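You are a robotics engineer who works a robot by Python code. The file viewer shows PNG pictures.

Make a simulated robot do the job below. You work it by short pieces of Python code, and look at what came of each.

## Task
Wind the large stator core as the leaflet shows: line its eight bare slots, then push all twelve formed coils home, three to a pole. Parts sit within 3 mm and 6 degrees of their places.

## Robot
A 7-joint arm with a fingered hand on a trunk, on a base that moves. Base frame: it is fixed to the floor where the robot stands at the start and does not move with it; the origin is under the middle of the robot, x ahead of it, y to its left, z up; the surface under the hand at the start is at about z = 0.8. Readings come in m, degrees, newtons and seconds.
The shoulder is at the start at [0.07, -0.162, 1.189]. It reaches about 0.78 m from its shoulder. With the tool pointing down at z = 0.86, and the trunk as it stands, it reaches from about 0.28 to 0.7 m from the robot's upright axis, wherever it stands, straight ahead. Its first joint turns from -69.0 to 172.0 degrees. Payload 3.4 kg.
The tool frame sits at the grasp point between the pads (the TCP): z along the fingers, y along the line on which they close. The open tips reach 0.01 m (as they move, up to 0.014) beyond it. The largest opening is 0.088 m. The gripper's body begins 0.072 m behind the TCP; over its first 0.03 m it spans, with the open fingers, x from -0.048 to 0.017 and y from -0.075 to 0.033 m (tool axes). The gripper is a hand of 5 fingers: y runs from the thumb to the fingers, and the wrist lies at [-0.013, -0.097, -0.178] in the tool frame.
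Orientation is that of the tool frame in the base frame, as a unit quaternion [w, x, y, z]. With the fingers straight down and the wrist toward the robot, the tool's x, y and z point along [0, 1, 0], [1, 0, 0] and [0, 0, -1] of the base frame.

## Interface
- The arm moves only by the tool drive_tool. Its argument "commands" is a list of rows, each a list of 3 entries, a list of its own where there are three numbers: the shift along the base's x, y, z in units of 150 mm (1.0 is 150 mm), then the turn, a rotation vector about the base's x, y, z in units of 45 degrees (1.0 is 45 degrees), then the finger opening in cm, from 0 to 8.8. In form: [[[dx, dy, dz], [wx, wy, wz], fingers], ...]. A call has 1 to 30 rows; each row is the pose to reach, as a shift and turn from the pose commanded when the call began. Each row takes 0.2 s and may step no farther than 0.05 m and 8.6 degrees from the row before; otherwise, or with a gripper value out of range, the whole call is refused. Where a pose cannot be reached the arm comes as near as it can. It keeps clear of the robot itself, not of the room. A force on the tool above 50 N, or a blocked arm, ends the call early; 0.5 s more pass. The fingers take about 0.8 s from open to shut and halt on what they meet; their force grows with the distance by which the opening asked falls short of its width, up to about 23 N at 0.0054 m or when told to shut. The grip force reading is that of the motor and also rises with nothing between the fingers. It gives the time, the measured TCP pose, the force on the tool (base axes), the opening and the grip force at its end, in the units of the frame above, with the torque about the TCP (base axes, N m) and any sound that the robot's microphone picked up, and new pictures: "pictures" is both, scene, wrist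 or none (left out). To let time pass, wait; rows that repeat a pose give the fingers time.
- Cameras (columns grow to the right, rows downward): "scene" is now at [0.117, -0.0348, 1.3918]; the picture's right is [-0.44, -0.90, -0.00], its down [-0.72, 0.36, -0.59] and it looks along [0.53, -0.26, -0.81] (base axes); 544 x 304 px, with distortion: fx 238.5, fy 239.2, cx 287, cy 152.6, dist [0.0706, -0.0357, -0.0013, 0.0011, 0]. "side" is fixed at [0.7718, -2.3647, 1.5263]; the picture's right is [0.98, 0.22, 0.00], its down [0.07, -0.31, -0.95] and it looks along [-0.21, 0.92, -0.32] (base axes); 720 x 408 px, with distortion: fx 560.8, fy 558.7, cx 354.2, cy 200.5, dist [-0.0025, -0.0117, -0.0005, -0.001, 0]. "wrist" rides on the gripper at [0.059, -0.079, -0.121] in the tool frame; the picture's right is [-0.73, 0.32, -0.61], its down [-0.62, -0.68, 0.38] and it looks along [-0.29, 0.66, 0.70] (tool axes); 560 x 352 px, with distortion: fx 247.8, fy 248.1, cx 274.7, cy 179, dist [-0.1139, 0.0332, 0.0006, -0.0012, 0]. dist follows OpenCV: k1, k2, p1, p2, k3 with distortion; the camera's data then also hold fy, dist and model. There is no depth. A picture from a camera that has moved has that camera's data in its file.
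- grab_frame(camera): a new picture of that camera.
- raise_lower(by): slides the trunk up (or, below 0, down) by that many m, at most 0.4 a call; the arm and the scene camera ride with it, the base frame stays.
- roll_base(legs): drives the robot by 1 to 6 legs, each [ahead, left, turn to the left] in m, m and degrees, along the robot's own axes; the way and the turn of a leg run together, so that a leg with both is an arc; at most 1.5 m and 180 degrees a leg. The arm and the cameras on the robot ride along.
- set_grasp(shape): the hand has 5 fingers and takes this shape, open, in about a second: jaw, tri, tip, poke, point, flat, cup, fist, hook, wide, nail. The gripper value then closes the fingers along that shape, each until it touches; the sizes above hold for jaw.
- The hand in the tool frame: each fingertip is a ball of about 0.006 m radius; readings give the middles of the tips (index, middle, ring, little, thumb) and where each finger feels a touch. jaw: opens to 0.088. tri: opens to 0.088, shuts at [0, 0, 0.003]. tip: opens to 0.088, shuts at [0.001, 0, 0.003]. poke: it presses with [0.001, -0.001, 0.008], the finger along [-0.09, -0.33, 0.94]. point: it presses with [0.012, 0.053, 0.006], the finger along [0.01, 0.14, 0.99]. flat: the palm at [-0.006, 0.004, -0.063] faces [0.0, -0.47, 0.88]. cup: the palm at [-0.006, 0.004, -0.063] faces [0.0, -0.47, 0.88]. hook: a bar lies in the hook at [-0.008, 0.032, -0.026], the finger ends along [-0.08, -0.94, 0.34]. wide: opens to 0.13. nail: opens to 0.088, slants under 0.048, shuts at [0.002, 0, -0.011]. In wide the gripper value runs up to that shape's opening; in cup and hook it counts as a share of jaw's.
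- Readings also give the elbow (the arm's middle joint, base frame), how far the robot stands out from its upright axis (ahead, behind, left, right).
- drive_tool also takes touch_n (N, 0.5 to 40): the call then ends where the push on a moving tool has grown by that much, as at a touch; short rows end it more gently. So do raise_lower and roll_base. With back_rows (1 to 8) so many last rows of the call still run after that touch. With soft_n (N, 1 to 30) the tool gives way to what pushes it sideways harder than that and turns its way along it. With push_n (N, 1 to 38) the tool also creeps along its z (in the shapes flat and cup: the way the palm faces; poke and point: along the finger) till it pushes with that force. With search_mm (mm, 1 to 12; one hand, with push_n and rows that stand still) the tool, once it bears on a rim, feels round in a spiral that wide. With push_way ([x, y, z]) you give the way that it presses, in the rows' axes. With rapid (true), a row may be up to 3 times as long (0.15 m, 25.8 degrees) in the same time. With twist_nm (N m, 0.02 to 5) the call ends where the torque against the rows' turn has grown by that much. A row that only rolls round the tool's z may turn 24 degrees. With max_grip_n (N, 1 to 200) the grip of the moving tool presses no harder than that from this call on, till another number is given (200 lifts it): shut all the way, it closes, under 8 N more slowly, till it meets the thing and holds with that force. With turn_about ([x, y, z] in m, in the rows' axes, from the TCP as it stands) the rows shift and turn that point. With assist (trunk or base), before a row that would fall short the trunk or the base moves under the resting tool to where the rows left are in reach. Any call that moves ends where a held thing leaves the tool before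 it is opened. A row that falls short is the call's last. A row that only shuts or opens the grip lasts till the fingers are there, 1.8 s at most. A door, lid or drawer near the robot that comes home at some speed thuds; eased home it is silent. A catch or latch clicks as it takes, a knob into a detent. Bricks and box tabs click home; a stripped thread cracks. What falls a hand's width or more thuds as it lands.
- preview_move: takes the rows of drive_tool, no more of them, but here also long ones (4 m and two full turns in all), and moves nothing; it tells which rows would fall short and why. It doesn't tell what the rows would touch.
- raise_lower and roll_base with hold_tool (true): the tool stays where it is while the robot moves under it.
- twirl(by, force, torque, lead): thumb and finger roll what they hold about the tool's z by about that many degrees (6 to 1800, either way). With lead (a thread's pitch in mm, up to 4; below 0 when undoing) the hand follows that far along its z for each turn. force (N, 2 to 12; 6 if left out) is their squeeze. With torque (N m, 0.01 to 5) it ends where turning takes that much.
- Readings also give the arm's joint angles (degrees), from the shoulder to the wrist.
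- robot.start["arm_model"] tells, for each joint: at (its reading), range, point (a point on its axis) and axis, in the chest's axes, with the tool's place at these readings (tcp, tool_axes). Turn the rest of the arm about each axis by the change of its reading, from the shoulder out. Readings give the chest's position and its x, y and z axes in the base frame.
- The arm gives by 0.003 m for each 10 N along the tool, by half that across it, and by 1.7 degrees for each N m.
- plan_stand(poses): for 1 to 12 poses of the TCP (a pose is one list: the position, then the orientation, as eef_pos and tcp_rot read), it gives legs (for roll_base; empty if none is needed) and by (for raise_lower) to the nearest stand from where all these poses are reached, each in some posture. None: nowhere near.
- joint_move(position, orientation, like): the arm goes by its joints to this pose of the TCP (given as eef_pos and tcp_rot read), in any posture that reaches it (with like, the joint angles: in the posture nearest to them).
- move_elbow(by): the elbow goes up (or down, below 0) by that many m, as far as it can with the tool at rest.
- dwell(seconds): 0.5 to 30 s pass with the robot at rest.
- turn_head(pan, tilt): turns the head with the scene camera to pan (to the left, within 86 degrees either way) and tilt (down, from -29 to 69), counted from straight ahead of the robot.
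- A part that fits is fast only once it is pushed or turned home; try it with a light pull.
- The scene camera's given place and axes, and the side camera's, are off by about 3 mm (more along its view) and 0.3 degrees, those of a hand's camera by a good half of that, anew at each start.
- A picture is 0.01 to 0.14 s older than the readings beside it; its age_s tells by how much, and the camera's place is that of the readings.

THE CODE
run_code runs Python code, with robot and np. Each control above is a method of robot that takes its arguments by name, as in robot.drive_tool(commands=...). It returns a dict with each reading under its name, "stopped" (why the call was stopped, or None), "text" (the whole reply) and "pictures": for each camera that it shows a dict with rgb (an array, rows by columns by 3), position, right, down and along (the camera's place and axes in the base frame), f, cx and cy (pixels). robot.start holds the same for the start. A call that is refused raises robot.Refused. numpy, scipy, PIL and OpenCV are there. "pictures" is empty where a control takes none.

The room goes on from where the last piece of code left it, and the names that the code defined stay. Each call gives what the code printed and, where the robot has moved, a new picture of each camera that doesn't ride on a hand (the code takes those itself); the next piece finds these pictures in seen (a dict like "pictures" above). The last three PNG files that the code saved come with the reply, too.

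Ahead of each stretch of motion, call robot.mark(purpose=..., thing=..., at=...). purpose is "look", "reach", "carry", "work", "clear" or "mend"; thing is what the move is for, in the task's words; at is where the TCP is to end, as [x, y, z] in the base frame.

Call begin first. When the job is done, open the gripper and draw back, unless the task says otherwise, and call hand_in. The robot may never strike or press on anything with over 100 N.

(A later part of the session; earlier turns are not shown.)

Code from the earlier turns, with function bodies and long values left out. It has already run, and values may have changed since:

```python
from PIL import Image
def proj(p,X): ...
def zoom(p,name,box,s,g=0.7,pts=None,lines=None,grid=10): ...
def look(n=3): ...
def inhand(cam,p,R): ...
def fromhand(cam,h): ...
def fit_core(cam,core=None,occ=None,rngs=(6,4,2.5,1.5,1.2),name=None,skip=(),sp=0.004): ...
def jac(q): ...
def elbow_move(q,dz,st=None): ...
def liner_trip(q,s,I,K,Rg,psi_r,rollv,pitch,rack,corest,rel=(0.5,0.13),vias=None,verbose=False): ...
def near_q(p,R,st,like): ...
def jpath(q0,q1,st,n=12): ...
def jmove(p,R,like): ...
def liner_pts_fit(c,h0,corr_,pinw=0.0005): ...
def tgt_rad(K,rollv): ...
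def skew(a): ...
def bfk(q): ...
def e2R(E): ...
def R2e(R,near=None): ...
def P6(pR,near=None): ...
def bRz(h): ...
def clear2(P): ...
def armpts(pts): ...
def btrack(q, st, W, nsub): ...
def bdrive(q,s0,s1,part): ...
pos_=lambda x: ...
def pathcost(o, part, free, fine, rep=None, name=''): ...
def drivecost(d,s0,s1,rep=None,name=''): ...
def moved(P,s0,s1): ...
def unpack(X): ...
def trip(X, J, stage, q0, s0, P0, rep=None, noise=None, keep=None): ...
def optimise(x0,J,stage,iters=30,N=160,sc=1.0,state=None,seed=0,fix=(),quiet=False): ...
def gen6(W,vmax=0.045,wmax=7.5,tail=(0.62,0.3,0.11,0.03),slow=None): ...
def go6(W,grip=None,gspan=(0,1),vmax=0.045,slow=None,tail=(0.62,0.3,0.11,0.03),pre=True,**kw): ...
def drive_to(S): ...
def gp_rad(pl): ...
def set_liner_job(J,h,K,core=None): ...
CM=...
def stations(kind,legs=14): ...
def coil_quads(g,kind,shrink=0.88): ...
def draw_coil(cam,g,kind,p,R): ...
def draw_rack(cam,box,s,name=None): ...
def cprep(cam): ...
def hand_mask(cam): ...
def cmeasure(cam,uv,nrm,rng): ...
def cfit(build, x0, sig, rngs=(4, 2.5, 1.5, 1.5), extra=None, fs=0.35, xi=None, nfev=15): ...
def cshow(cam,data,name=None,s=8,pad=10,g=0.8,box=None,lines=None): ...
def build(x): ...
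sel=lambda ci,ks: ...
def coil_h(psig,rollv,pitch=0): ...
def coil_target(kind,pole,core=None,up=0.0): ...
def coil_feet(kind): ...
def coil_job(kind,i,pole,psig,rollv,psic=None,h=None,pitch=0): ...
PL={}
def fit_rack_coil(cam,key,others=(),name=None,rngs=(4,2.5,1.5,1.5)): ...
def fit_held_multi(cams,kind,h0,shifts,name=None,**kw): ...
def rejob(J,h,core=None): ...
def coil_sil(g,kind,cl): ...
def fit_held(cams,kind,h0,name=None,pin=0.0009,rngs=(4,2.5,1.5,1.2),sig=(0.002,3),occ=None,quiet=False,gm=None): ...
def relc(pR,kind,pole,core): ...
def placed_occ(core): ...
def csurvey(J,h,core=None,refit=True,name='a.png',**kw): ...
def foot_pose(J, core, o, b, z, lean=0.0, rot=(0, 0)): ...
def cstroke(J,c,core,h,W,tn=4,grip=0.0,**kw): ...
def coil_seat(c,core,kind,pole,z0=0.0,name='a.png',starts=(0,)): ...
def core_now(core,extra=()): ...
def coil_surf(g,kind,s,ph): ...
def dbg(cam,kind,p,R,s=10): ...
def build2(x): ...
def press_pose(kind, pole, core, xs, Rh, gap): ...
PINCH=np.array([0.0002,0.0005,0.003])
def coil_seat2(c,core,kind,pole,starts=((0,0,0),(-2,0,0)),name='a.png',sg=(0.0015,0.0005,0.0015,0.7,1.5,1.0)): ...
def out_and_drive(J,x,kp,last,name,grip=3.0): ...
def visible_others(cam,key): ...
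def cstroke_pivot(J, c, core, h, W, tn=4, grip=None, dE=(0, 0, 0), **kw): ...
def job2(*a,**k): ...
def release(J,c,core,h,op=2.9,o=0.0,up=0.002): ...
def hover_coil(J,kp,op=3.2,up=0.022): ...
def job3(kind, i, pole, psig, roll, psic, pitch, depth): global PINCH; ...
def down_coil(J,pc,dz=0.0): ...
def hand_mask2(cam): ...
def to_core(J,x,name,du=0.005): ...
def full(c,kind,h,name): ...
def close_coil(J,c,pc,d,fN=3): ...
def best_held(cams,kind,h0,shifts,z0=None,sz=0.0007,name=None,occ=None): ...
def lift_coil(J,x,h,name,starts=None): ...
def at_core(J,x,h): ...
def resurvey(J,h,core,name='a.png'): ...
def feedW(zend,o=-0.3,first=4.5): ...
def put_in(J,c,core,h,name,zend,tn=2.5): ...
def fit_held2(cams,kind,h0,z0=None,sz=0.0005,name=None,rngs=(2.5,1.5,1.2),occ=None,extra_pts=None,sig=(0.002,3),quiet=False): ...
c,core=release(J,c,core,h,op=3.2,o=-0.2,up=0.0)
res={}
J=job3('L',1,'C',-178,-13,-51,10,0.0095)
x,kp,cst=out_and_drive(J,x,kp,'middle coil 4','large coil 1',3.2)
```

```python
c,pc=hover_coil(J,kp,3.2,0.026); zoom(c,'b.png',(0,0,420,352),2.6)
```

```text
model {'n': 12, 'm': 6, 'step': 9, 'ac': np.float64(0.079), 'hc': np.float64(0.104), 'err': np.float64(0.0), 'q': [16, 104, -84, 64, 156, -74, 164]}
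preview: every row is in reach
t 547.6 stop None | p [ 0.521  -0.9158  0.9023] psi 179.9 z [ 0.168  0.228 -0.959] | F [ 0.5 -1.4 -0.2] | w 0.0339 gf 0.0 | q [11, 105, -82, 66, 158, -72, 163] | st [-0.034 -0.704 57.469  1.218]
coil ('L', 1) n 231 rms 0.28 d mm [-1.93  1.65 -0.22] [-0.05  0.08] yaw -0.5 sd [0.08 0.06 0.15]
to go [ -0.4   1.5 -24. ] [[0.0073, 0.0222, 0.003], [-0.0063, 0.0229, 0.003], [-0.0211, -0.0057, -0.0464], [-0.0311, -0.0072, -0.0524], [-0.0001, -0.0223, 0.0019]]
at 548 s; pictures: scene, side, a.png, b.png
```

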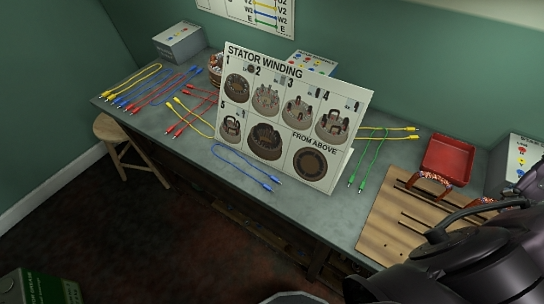

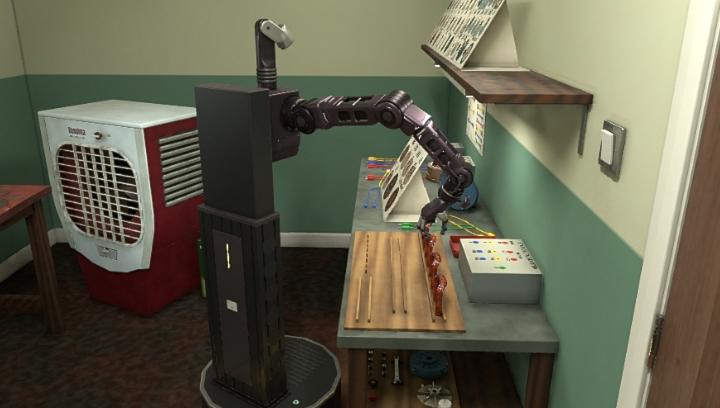

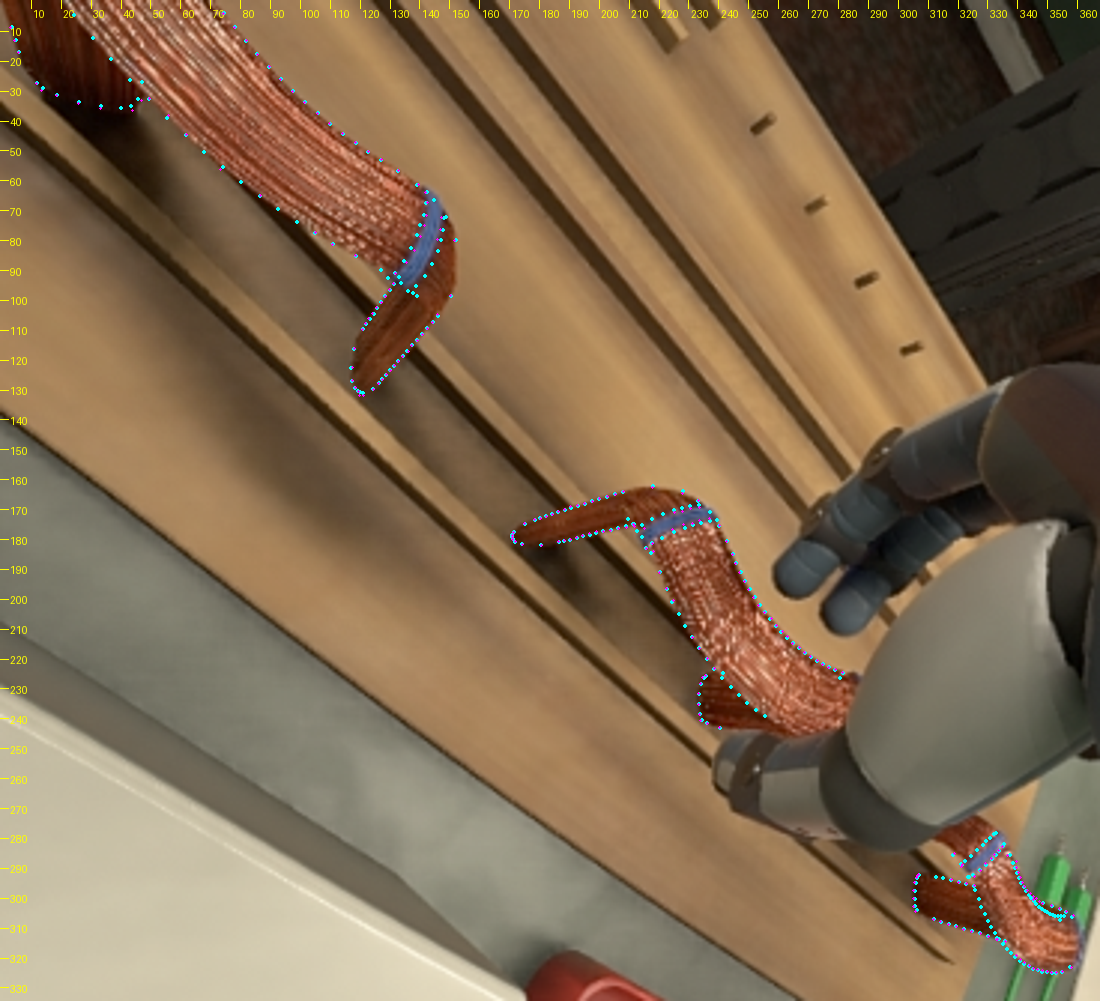

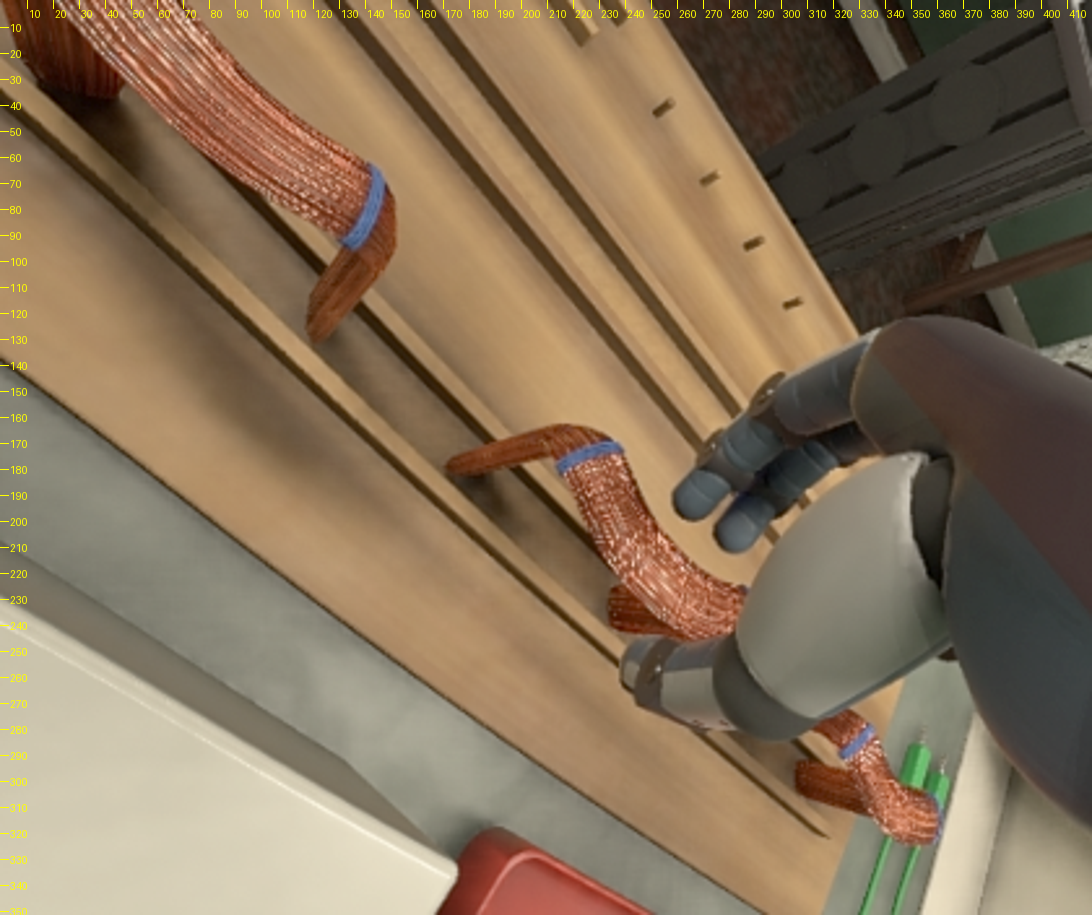

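```python
def job3(kind,i,pole,psig,roll,psic,pitch,depth):
    global PINCH
    PINCH=np.array([-0.0004,0.0002+0.08*depth,0.003-depth])
    Jn=coil_job(kind,i,pole,psig,roll,psic,None,pitch); Jn['near']=0.58*psig; Jn['lift']=0.06; return Jn
J=job3('L',1,'C',-178,-13,-51,10,0.0095)
c,pc,d=down_coil(J,pc)
```

```text
t 548.9 stop None | p [ 0.5207 -0.9105  0.8796] psi 179.6 z [ 0.168  0.23  -0.959] | F [ 0.2  0.4 -0.6] | w 0.0339 gf 0.0 | q [11, 101, -81, 64, 158, -70, 163] | st [-0.034 -0.704 57.469  1.218]
coil ('L', 1) n 193 rms 0.31 d mm [-2.2   1.62 -0.55] [-0.3   0.34] yaw -0.3 sd [0.08 0.06 0.15]
left [-1.3 -1.5 -1.3]
tips rel arch [[-17.8, -3.6, -13.2], [-18.9, 9.6, -10.2], [25.6, 3.0, -2.8]]
at 549 s; pictures: scene, side, a.png
```

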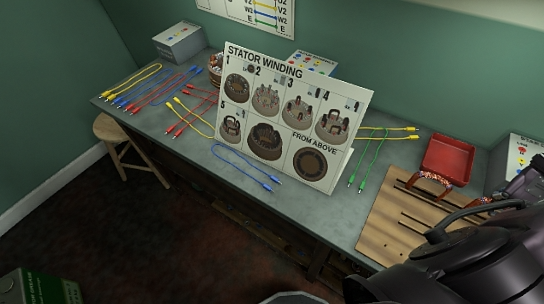

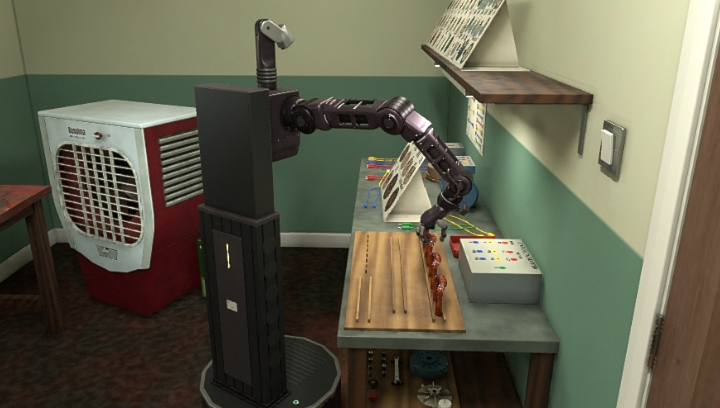

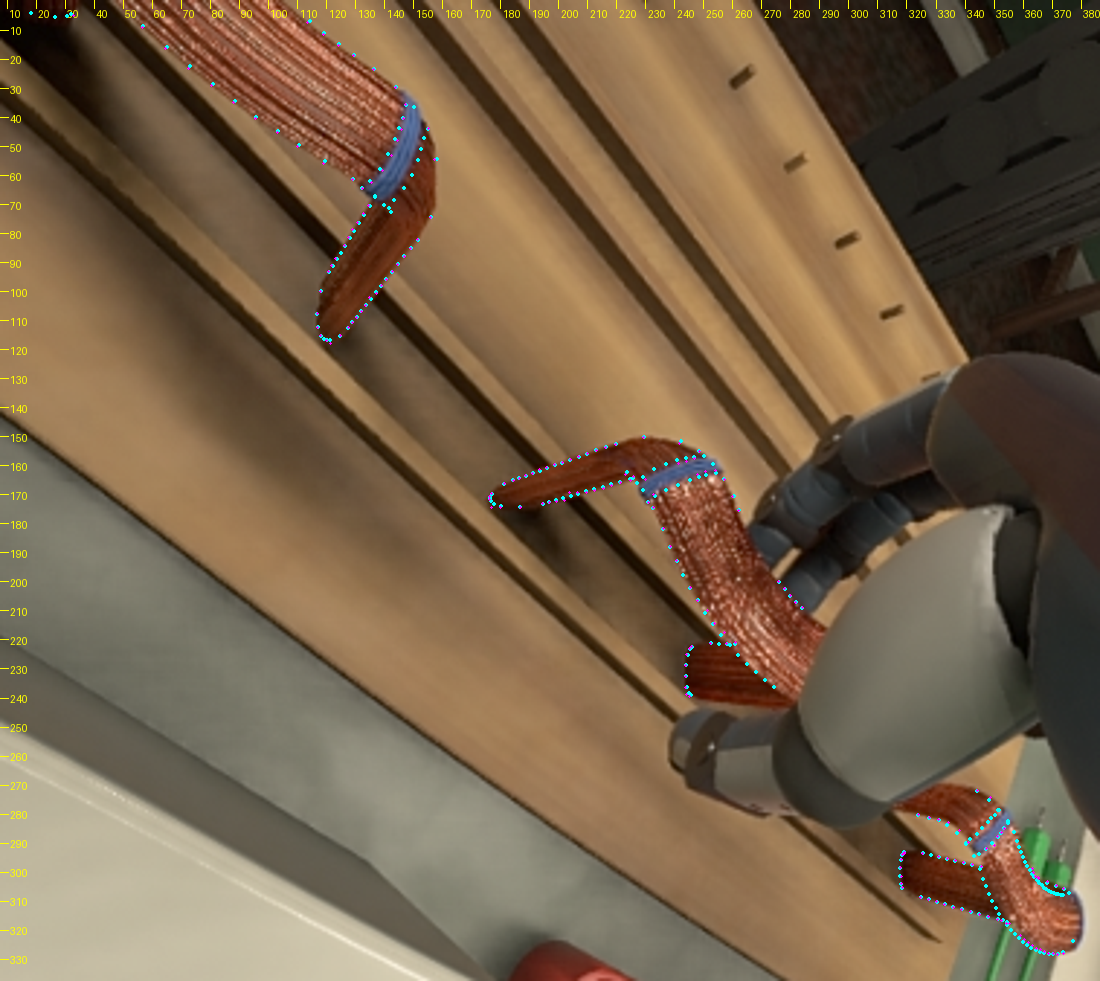

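```python
c,h=close_coil(J,c,pc,d+np.array([0,0,-0.0007]),3)
```

```text
t 551.9 stop None | p [ 0.5213 -0.913   0.8774] psi 179.4 z [ 0.168  0.227 -0.959] | F [-0.8 -0.2 -0.5] | w 0.0012 gf 2.8 | q [11, 101, -82, 64, 158, -70, 163] | st [-0.034 -0.704 57.469  1.218]
    {'mean force': [-0.35, 0.21, -0.1], 'touch': [[0.01, 0.0111, -0.0124], [-0.0086, 0.0124, -0.0075], None, None, [0.0004, -0.0074, -0.0062]]}
[[0.0077, 0.0068, 0.0033], [-0.0061, 0.0055, 0.0042], [0.0, -0.0085, 0.0026]]
held n 69 rms 0.24 arch [-1.9  1.7 -7.1] down [0.238 0.192 0.952] out [-0.023 -0.979  0.203] touch [-0.7 -2.6  0.3] | moved [-0.  0.  0.] [ 0.   0.1 -0.1] feet sd [[0.4, 0.3, 0.6], [0.4, 0.3, 0.5]]
in rack [ 1.   0.4 -0.1] [-0.7  1.3  3.4]
at 552 s; pictures: scene, side, a.png
```

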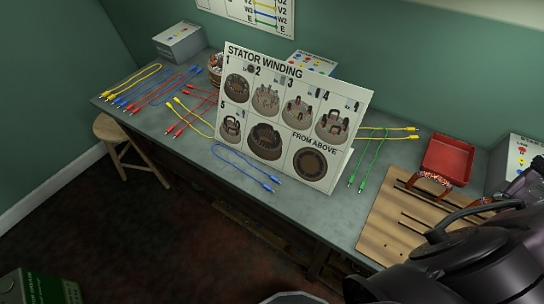

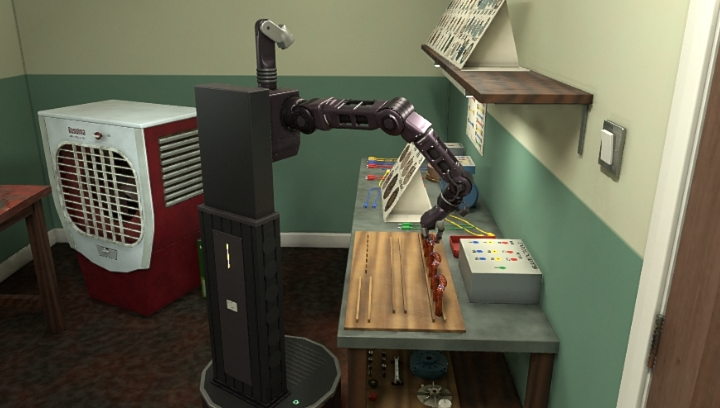

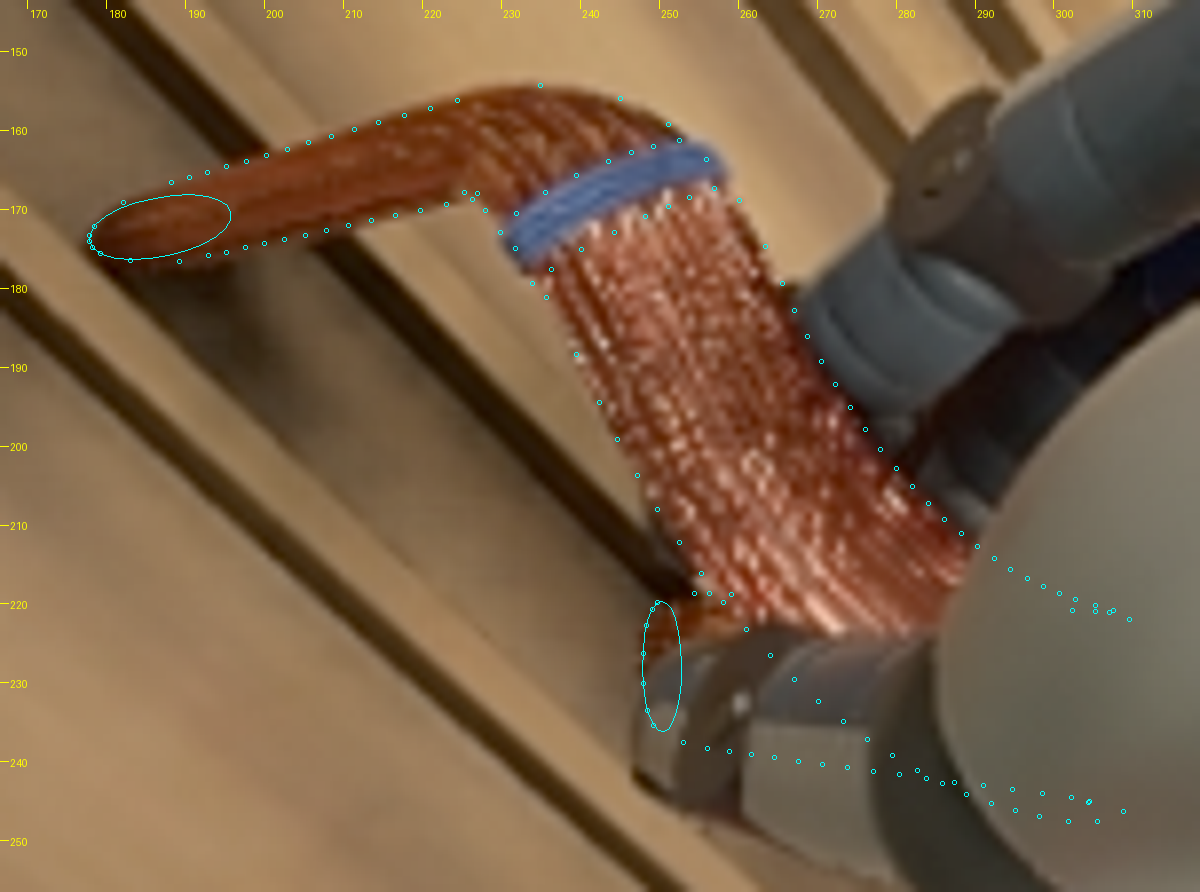

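```python
x,c,h=lift_coil(J,x,h,'large coil 1')
```

```text
model {'n': 11, 'm': 6, 'step': 10, 'ac': np.float64(0.074), 'hc': np.float64(0.085), 'err': np.float64(0.0), 'q': [14, 135, -95, 112, 139, -57, 142]}
preview: every row is in reach
t 554.5 stop None | p [ 0.3568 -0.9553  0.9977] psi -147.7 z [-0.051  0.271 -0.961] | F [-0.3  0.4 -0.8] | w 0.001 gf 3.3 | q [13, 135, -94, 112, 140, -57, 142] | st [-0.035 -0.704 57.469  1.218]
    {'touch': [[0.0103, 0.0112, -0.0124], [-0.0086, 0.0128, -0.0087], None, None, [0.0008, -0.007, -0.0052]]}
[[0.0077, 0.0068, 0.0033], [-0.0072, 0.004, 0.0031], [0.0, -0.0085, 0.0026]]
held n 73 rms 0.23 arch [-1.   2.2 -6.9] down [0.21  0.212 0.954] out [-0.024 -0.975  0.222] touch [-0.5 -1.9  0.5] | moved [0.1 0.3 0.4] [ 0.2 -0.1 -0.1] feet sd [[0.5, 0.2, 0.5], [0.3, 0.2, 0.5]]
rot vs plan [0.9 2.5 4. ] Tp [  0.623   0.072   0.944 -53.988 -12.123  12.521]
at 555 s; pictures: scene, side, a.png
```

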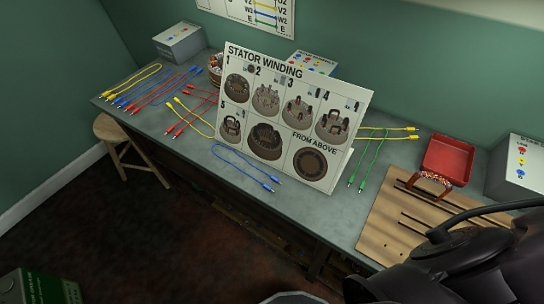

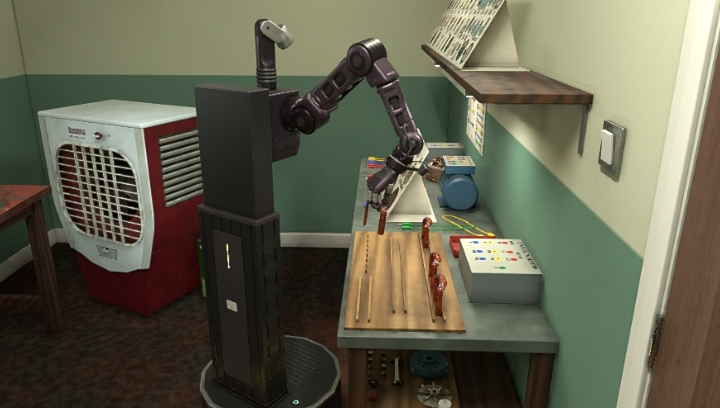

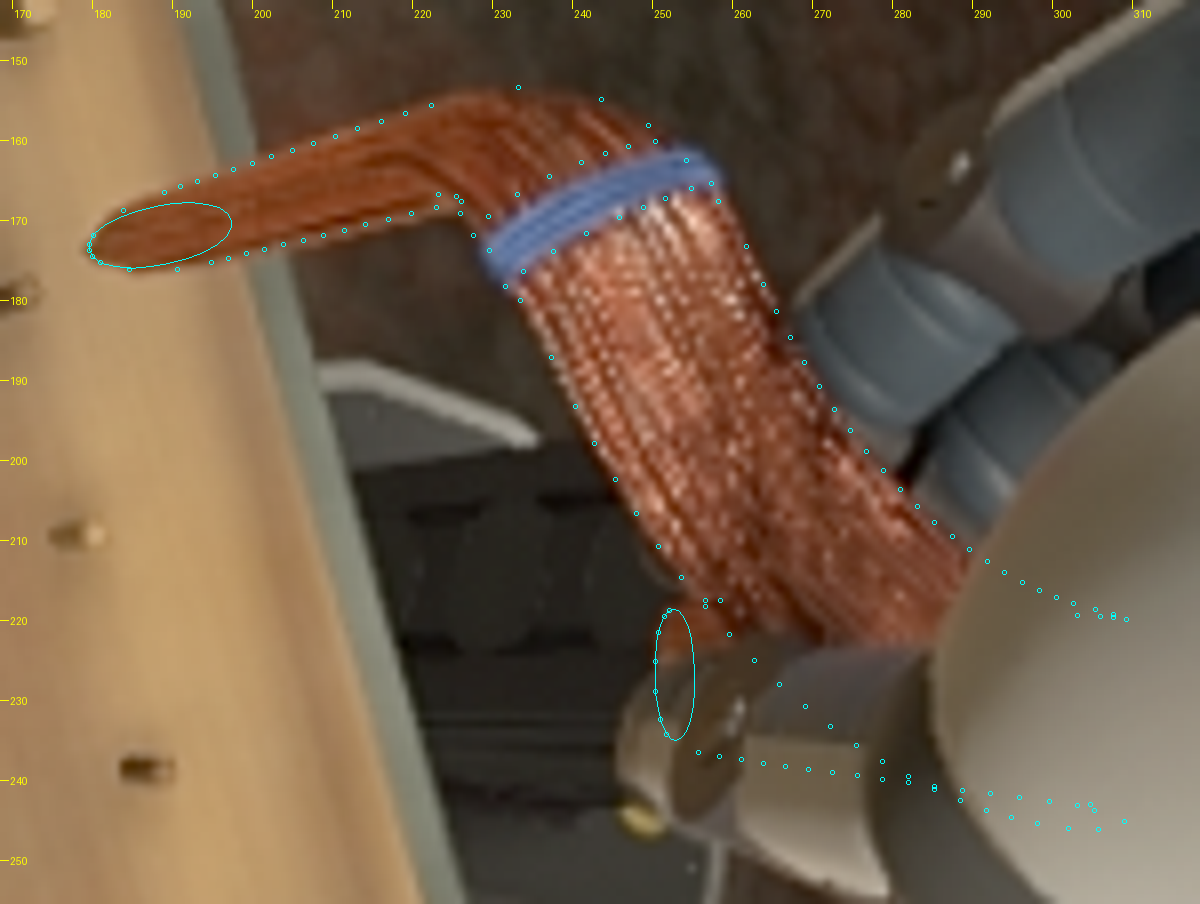

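```python
x=to_core(J,x,'large coil 1'); x,kp,c,h=at_core(J,x,h)
```

```text
drive clr 0.041 umax -0.026 tin 0.093
t 559.6 stop None | p [0.3607 0.0345 0.9985] psi -136.2 z [-0.104  0.254 -0.962] | F [-0.1 -0.7 -0.8] | w 0.0009 gf 3.1 | q [13, 135, -94, 112, 140, -57, 142] | st [-0.073  0.203 68.896  1.218]
    {'touch': [[0.0097, 0.0118, -0.012], [-0.0084, 0.0124, -0.0088], None, None, [0.0008, -0.0063, -0.0057]]}
landed off [-0.006 -0.005  0.523]
held n 60 rms 0.25 arch [-1.9  2.4 -6.3] down [0.218 0.224 0.95 ] out [-0.02  -0.972  0.234] touch [-0.9 -2.9  0.9] | moved [-0.   0.1  0.1] [-0.   0.   0.1] feet sd [[0.7, 0.4, 0.6], [0.6, 0.4, 0.6]]
Tp [  0.624   0.073   0.945 -53.748 -12.601  13.285]
cost 15.8
approach  rows 13 m 12 fine 21 rate 12 ac 0.043 hc 0.035/0.092 err 0.0006 q [6, 94, -62, 51, 105, -58, 80]
{'V1': [0.501, 0.021, 0.983, -80.818, -8.387, 15.395], 'C1': [0.372, -0.082, 1.015, -110.792, -30.124, 5.788], 'S1': [-0.037, -0.712, 57.858], 'C2': [0.39, -0.25, 0.997, -146.128, -14.736, 6.307], 'S2': [-0.071, 0.208, 68.372], 'V2': [0.519, 0.106, 1.023, -82.125, -10.086, 10.697]}
[[   0.361    0.035    0.998 -134.656  -14.693    6.17 ]
 [   0.519    0.106    1.023  -82.125  -10.086   10.697]
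 [   0.624    0.073    0.965  -53.748  -12.601   13.285]
 [   0.624    0.073    0.945  -53.748  -12.601   13.285]
 [   0.624    0.073    0.885  -53.748  -12.601   13.285]]
at 560 s; pictures: scene, side, a.png
```

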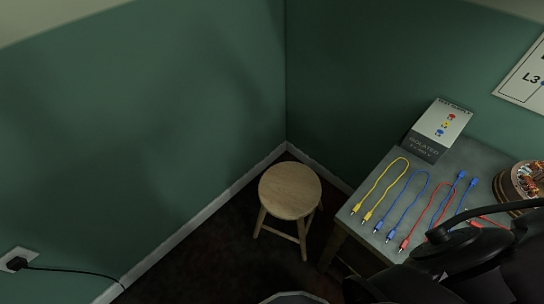

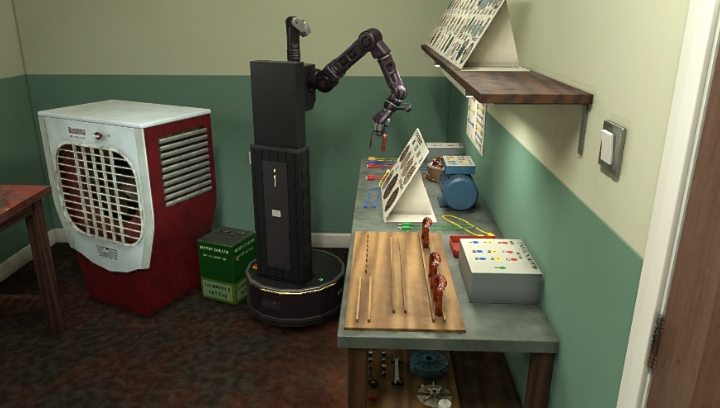

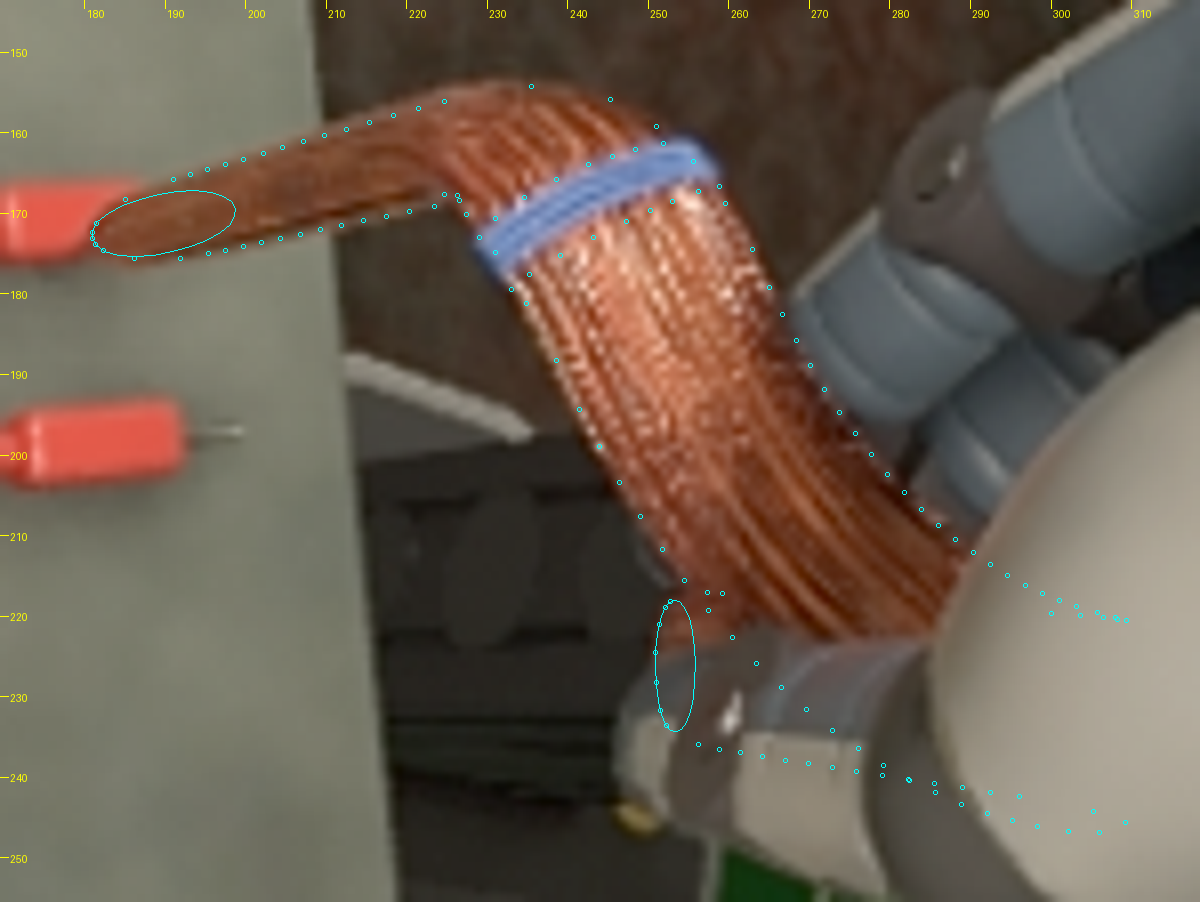

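```python
Z0=-0.0070
h=fit_held2([c],'L',J['h'],Z0,0.0004); J['h']=h; rejob(J,h); x,kp,cst=optimise(x,J,5,iters=3,N=100,sc=0.15,quiet=True)
def resurvey(J,h,core,name='a.png'):
    c=look(7); h=fit_held2([c],J['kind'],h,Z0,0.0004); return csurvey(J,h,core,False,name)
go6(kp['approach'][:-1]); c,core,h=resurvey(J,h,core)
```

```text
held n 61 rms 0.26 arch [-1.8  2.1 -6.8] down [0.218 0.223 0.95 ] out [-0.022 -0.972  0.234] touch [-1.1 -2.7  0.5] | moved [ 0.1 -0.3 -0.5] [-0.  -0.1  0.1] feet sd [[0.7, 0.3, 0.4], [0.5, 0.3, 0.4]]
model {'n': 15, 'm': 12, 'step': 11, 'ac': np.float64(0.04), 'hc': np.float64(0.093), 'err': np.float64(0.0), 'q': [0, 104, -61, 58, 113, -58, 79]}
preview: every row is in reach
t 563.0 stop None | p [0.624  0.0731 0.9419] psi -56.9 z [-0.311  0.06  -0.948] | F [-0.5  0.3 -1.3] | w 0.0011 gf 3.2 | q [8, 104, -64, 59, 108, -61, 80] | st [-0.073  0.203 68.896  1.217]
    {'touch': [[0.0095, 0.0101, -0.0125], [-0.0087, 0.0131, -0.0099], None, None, [0.0004, -0.0076, -0.0072]]}
held n 54 rms 0.25 arch [-1.6  2.8 -7.1] down [0.223 0.254 0.941] out [-0.046 -0.962  0.27 ] touch [ 0.1 -2.4  1.8] | moved [ 0.2  0.7 -0.3] [-0.2  1.8  1.8] feet sd [[1.2, 0.8, 0.7], [1.1, 0.8, 0.5]]
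core n 198 rms 0.18 [0.6643 0.0176 0.8618] yaw 37.51 [0.0008 0.0001]
feet (out,aside,over core top) mm [[-2.9, -2.0, 11.9], [-0.6, -2.0, 12.0]] rot [-0.   1.6  1.7]
at 563 s; pictures: scene, side, a.png
```

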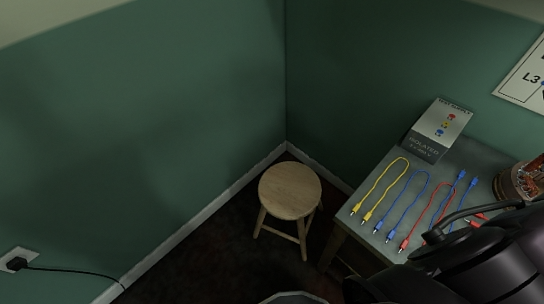

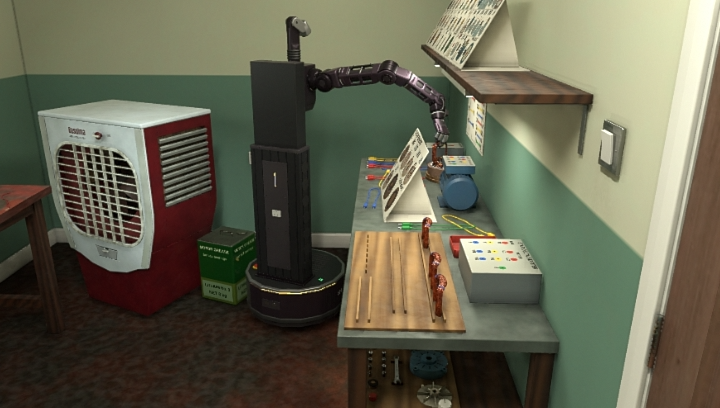

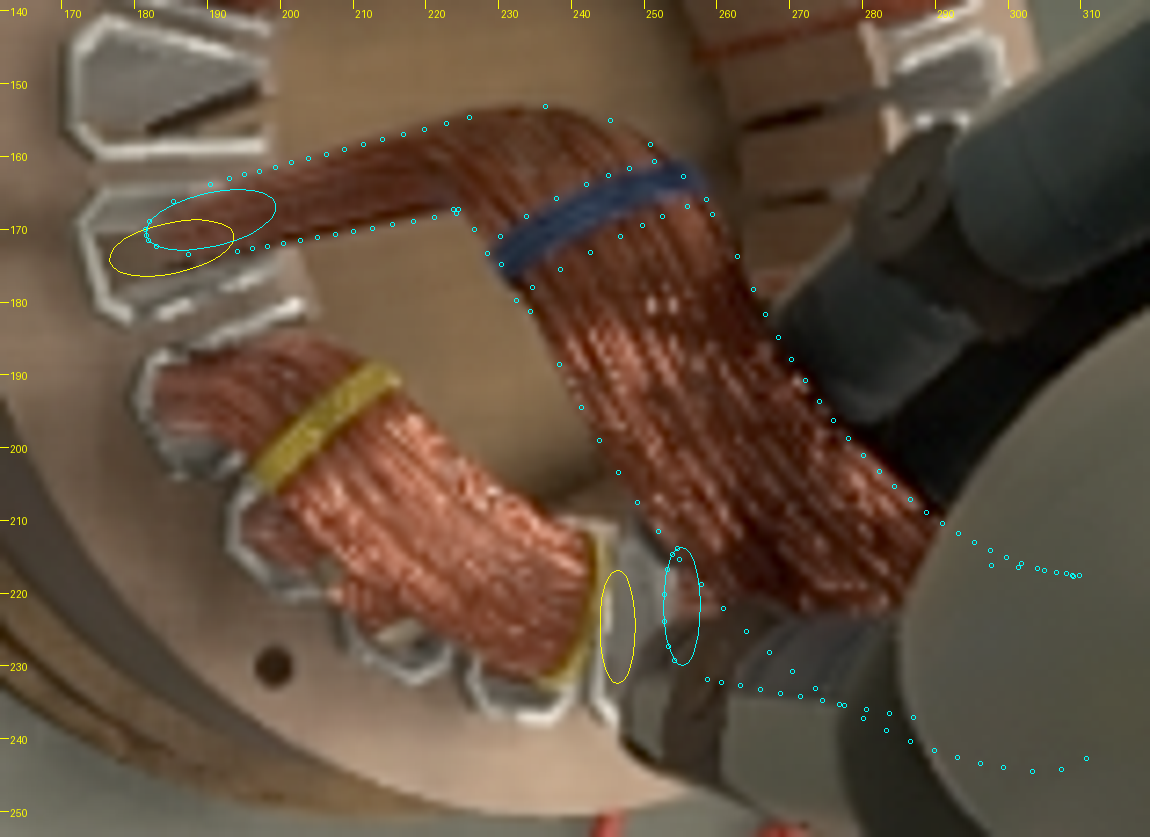

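```python
c=look(12); hc_=J['h']; ph=np.linspace(0,2*np.pi,37)
def feetzoom(c,hs,name,kind='L',pad=17,s=15):
    ims=[]
    for sg in (-1,1):
        L=[];
        for hh,col in zip(hs,[(0,255,255),(255,255,0),(255,0,255)]):
            p,R=fromhand(c,hh); u=proj(c,coil_surf(CM,kind,np.full(37,4.*sg),ph)/1000@R.T+p); L.append((u,col))
        m=L[0][0].mean(0); box=(m[0]-pad,m[1]-pad,m[0]+pad,m[1]+pad)
        ims.append((zoom(c,None,box,s,g=0.6,grid=4),zoom(c,None,box,s,g=0.6,lines=L,grid=4)))
    w=max(i[0].width for i in ims); hh=max(i[0].height for i in ims); W_=Image.new('RGB',(2*w,2*hh))
    for j,(a,b) in enumerate(ims): W_.paste(a,(j*w,0)); W_.paste(b,(j*w,hh))
    W_.save(name)
feetzoom(c,[hc_,h],'a.png')
```

```text
at 563 s; pictures: a.png
```

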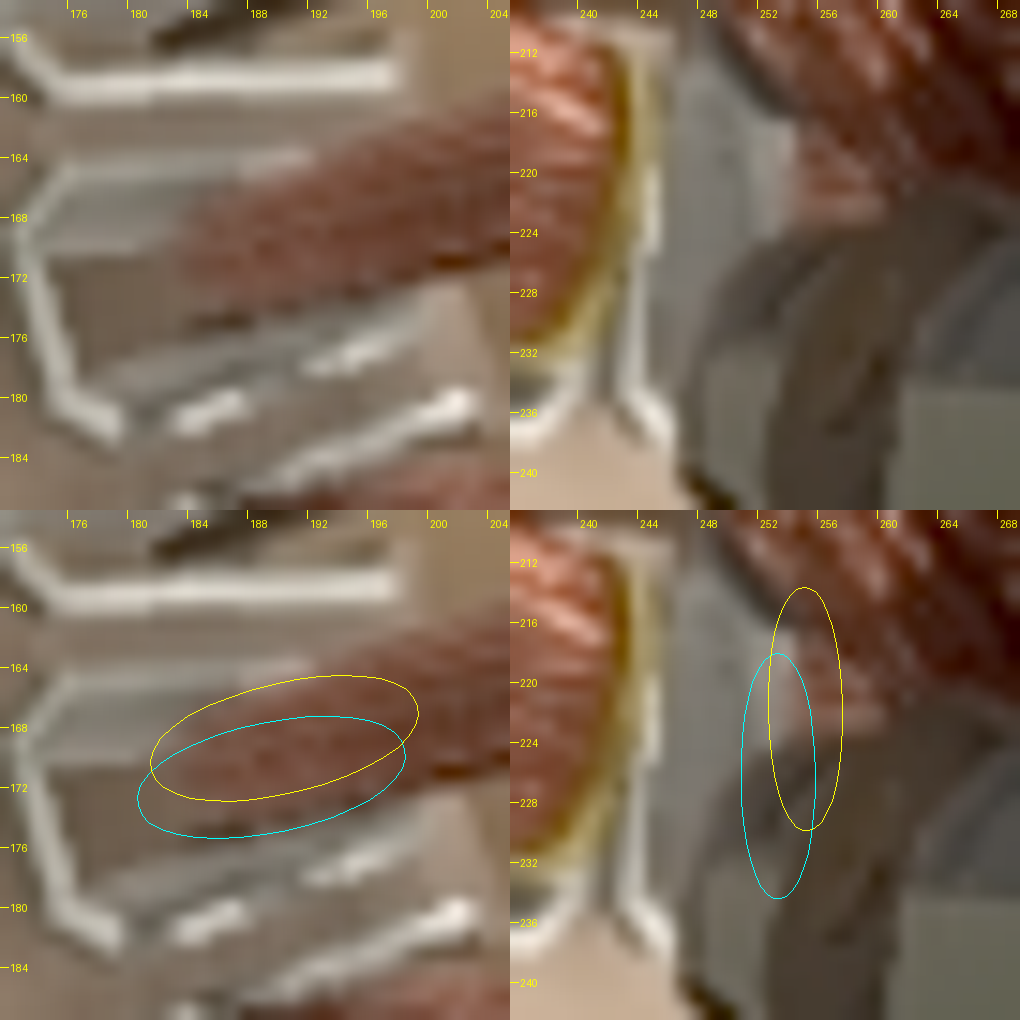

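```python
EP=[(-4.,(-1,0),-183.3,0.35),(-4.,(0,1),174.2,0.4),(4.,(-1,0),-254.5,0.35)]
h5=fit_held2([c],'L',hc_,Z0,0.0004,'b.png',extra_pts=EP,rngs=(3,2,1.5,1.2))
feetzoom(c,[h5],'a.png'); c['mask']=hand_mask(c); relc(fromhand(c,h5),'L','C',core)
```

```text
held n 58 rms 0.21 arch [-0.8  3.  -7.1] down [0.192 0.256 0.948] out [-0.029 -0.964  0.266] touch [ 0.4 -1.6  2. ] | moved [ 1.   0.9 -0.3] [1.6 1.8 0.8] feet sd [[0.6, 0.2, 0.4], [0.2, 0.2, 0.4]]
feet (out,aside,over core top) mm [[-2.4, -0.2, 13.0], [-1.5, -0.1, 10.6]] rot [1.7 1.6 0.7]
at 563 s; pictures: b.png, a.png
```

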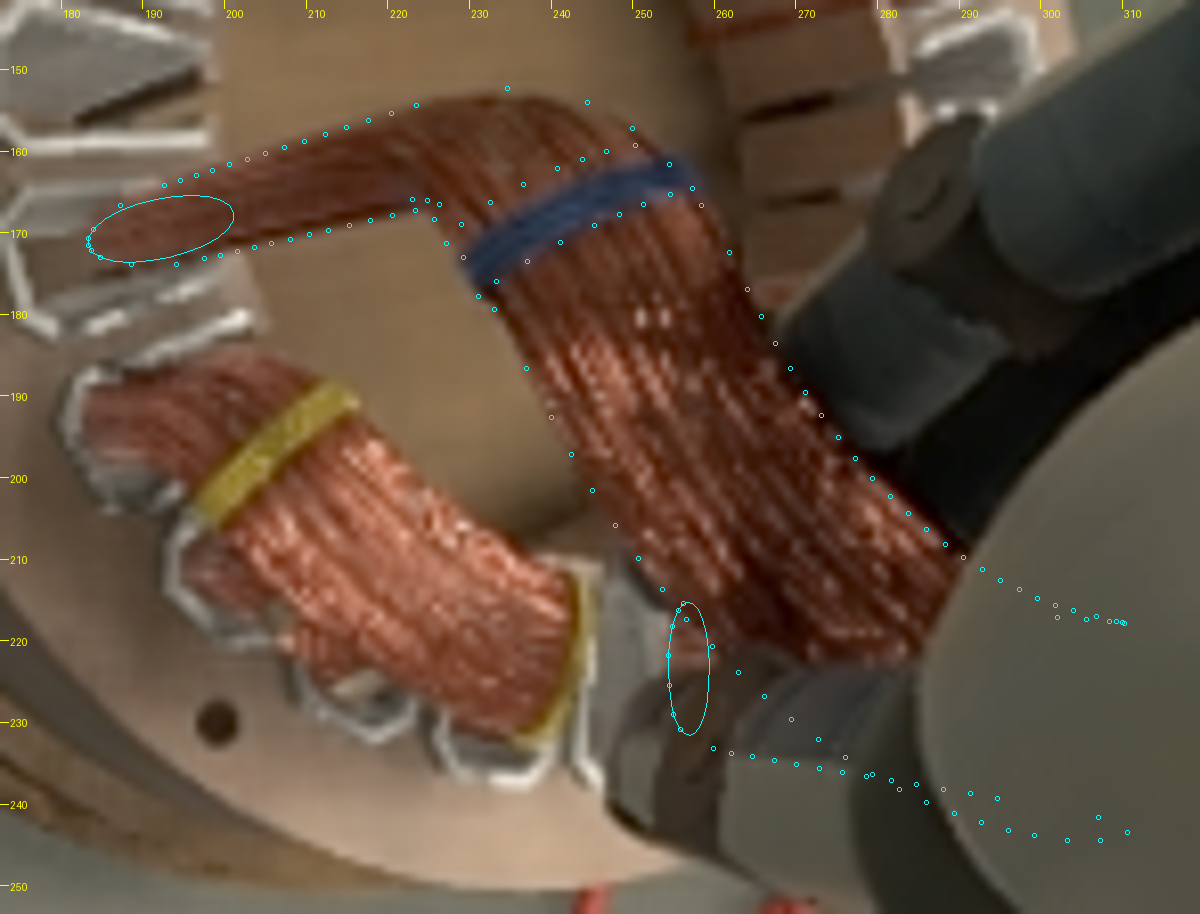

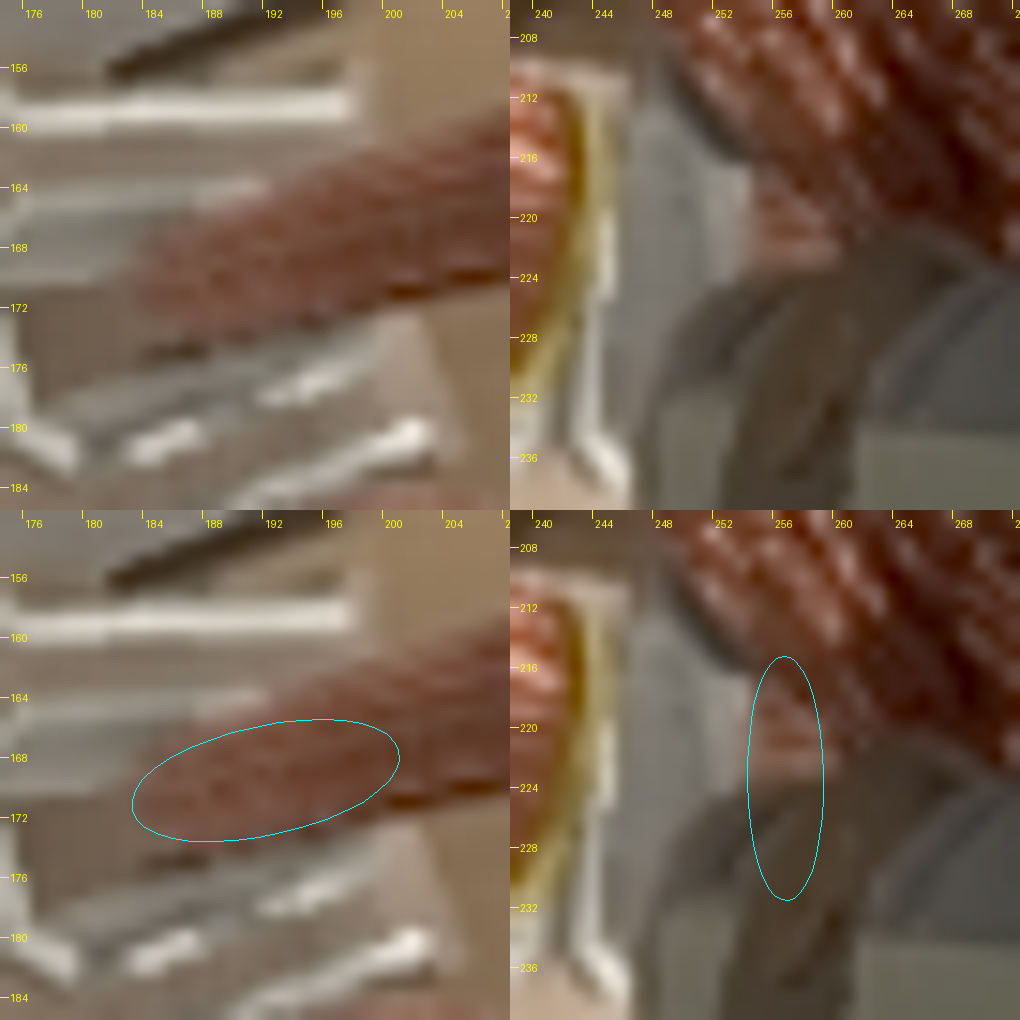

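```python
h=h5; r=cstroke(J,c,core,h,[(-0.5,0,10,0),(0,0,7.5,0),(0,0,6,0),(0,0,6,0)],tn=2.5)
c=look(10); c['mask']=hand_mask(c); p_,R_=fromhand(c,h); core=fit_core(c,core,np.concatenate([coil_quads(CM,'L',1.35)@R_.T+p_]+placed_occ(core))); relc((p_,R_),'L','C',core)
feetzoom(c,[h,inhand(c,*coil_target('L','C',core,0.0455+0.0033))],'a.png')
```

```text
t 564.0 stop None | p [0.6221 0.0729 0.9372] psi -57.0 z [-0.301  0.096 -0.949] | F [-0.6  0.9 -2.1] | w 0.0011 gf 2.9 | q [9, 104, -68, 60, 111, -58, 80] | st [-0.072  0.203 68.896  1.217]
    {'touch': [[0.0103, 0.0117, -0.0133], [-0.0083, 0.0124, -0.0099], None, None, [0.0014, -0.0059, -0.0068]]}
core n 206 rms 0.16 [0.6644 0.0193 0.8624] yaw 37.51 [0.0016 0.0002]
feet (out,aside,over core top) mm [[-0.9, 0.8, 6.0], [-0.7, 0.8, 6.0]] rot [0.  0.4 0.1]
at 564 s; pictures: scene, side, a.png
```

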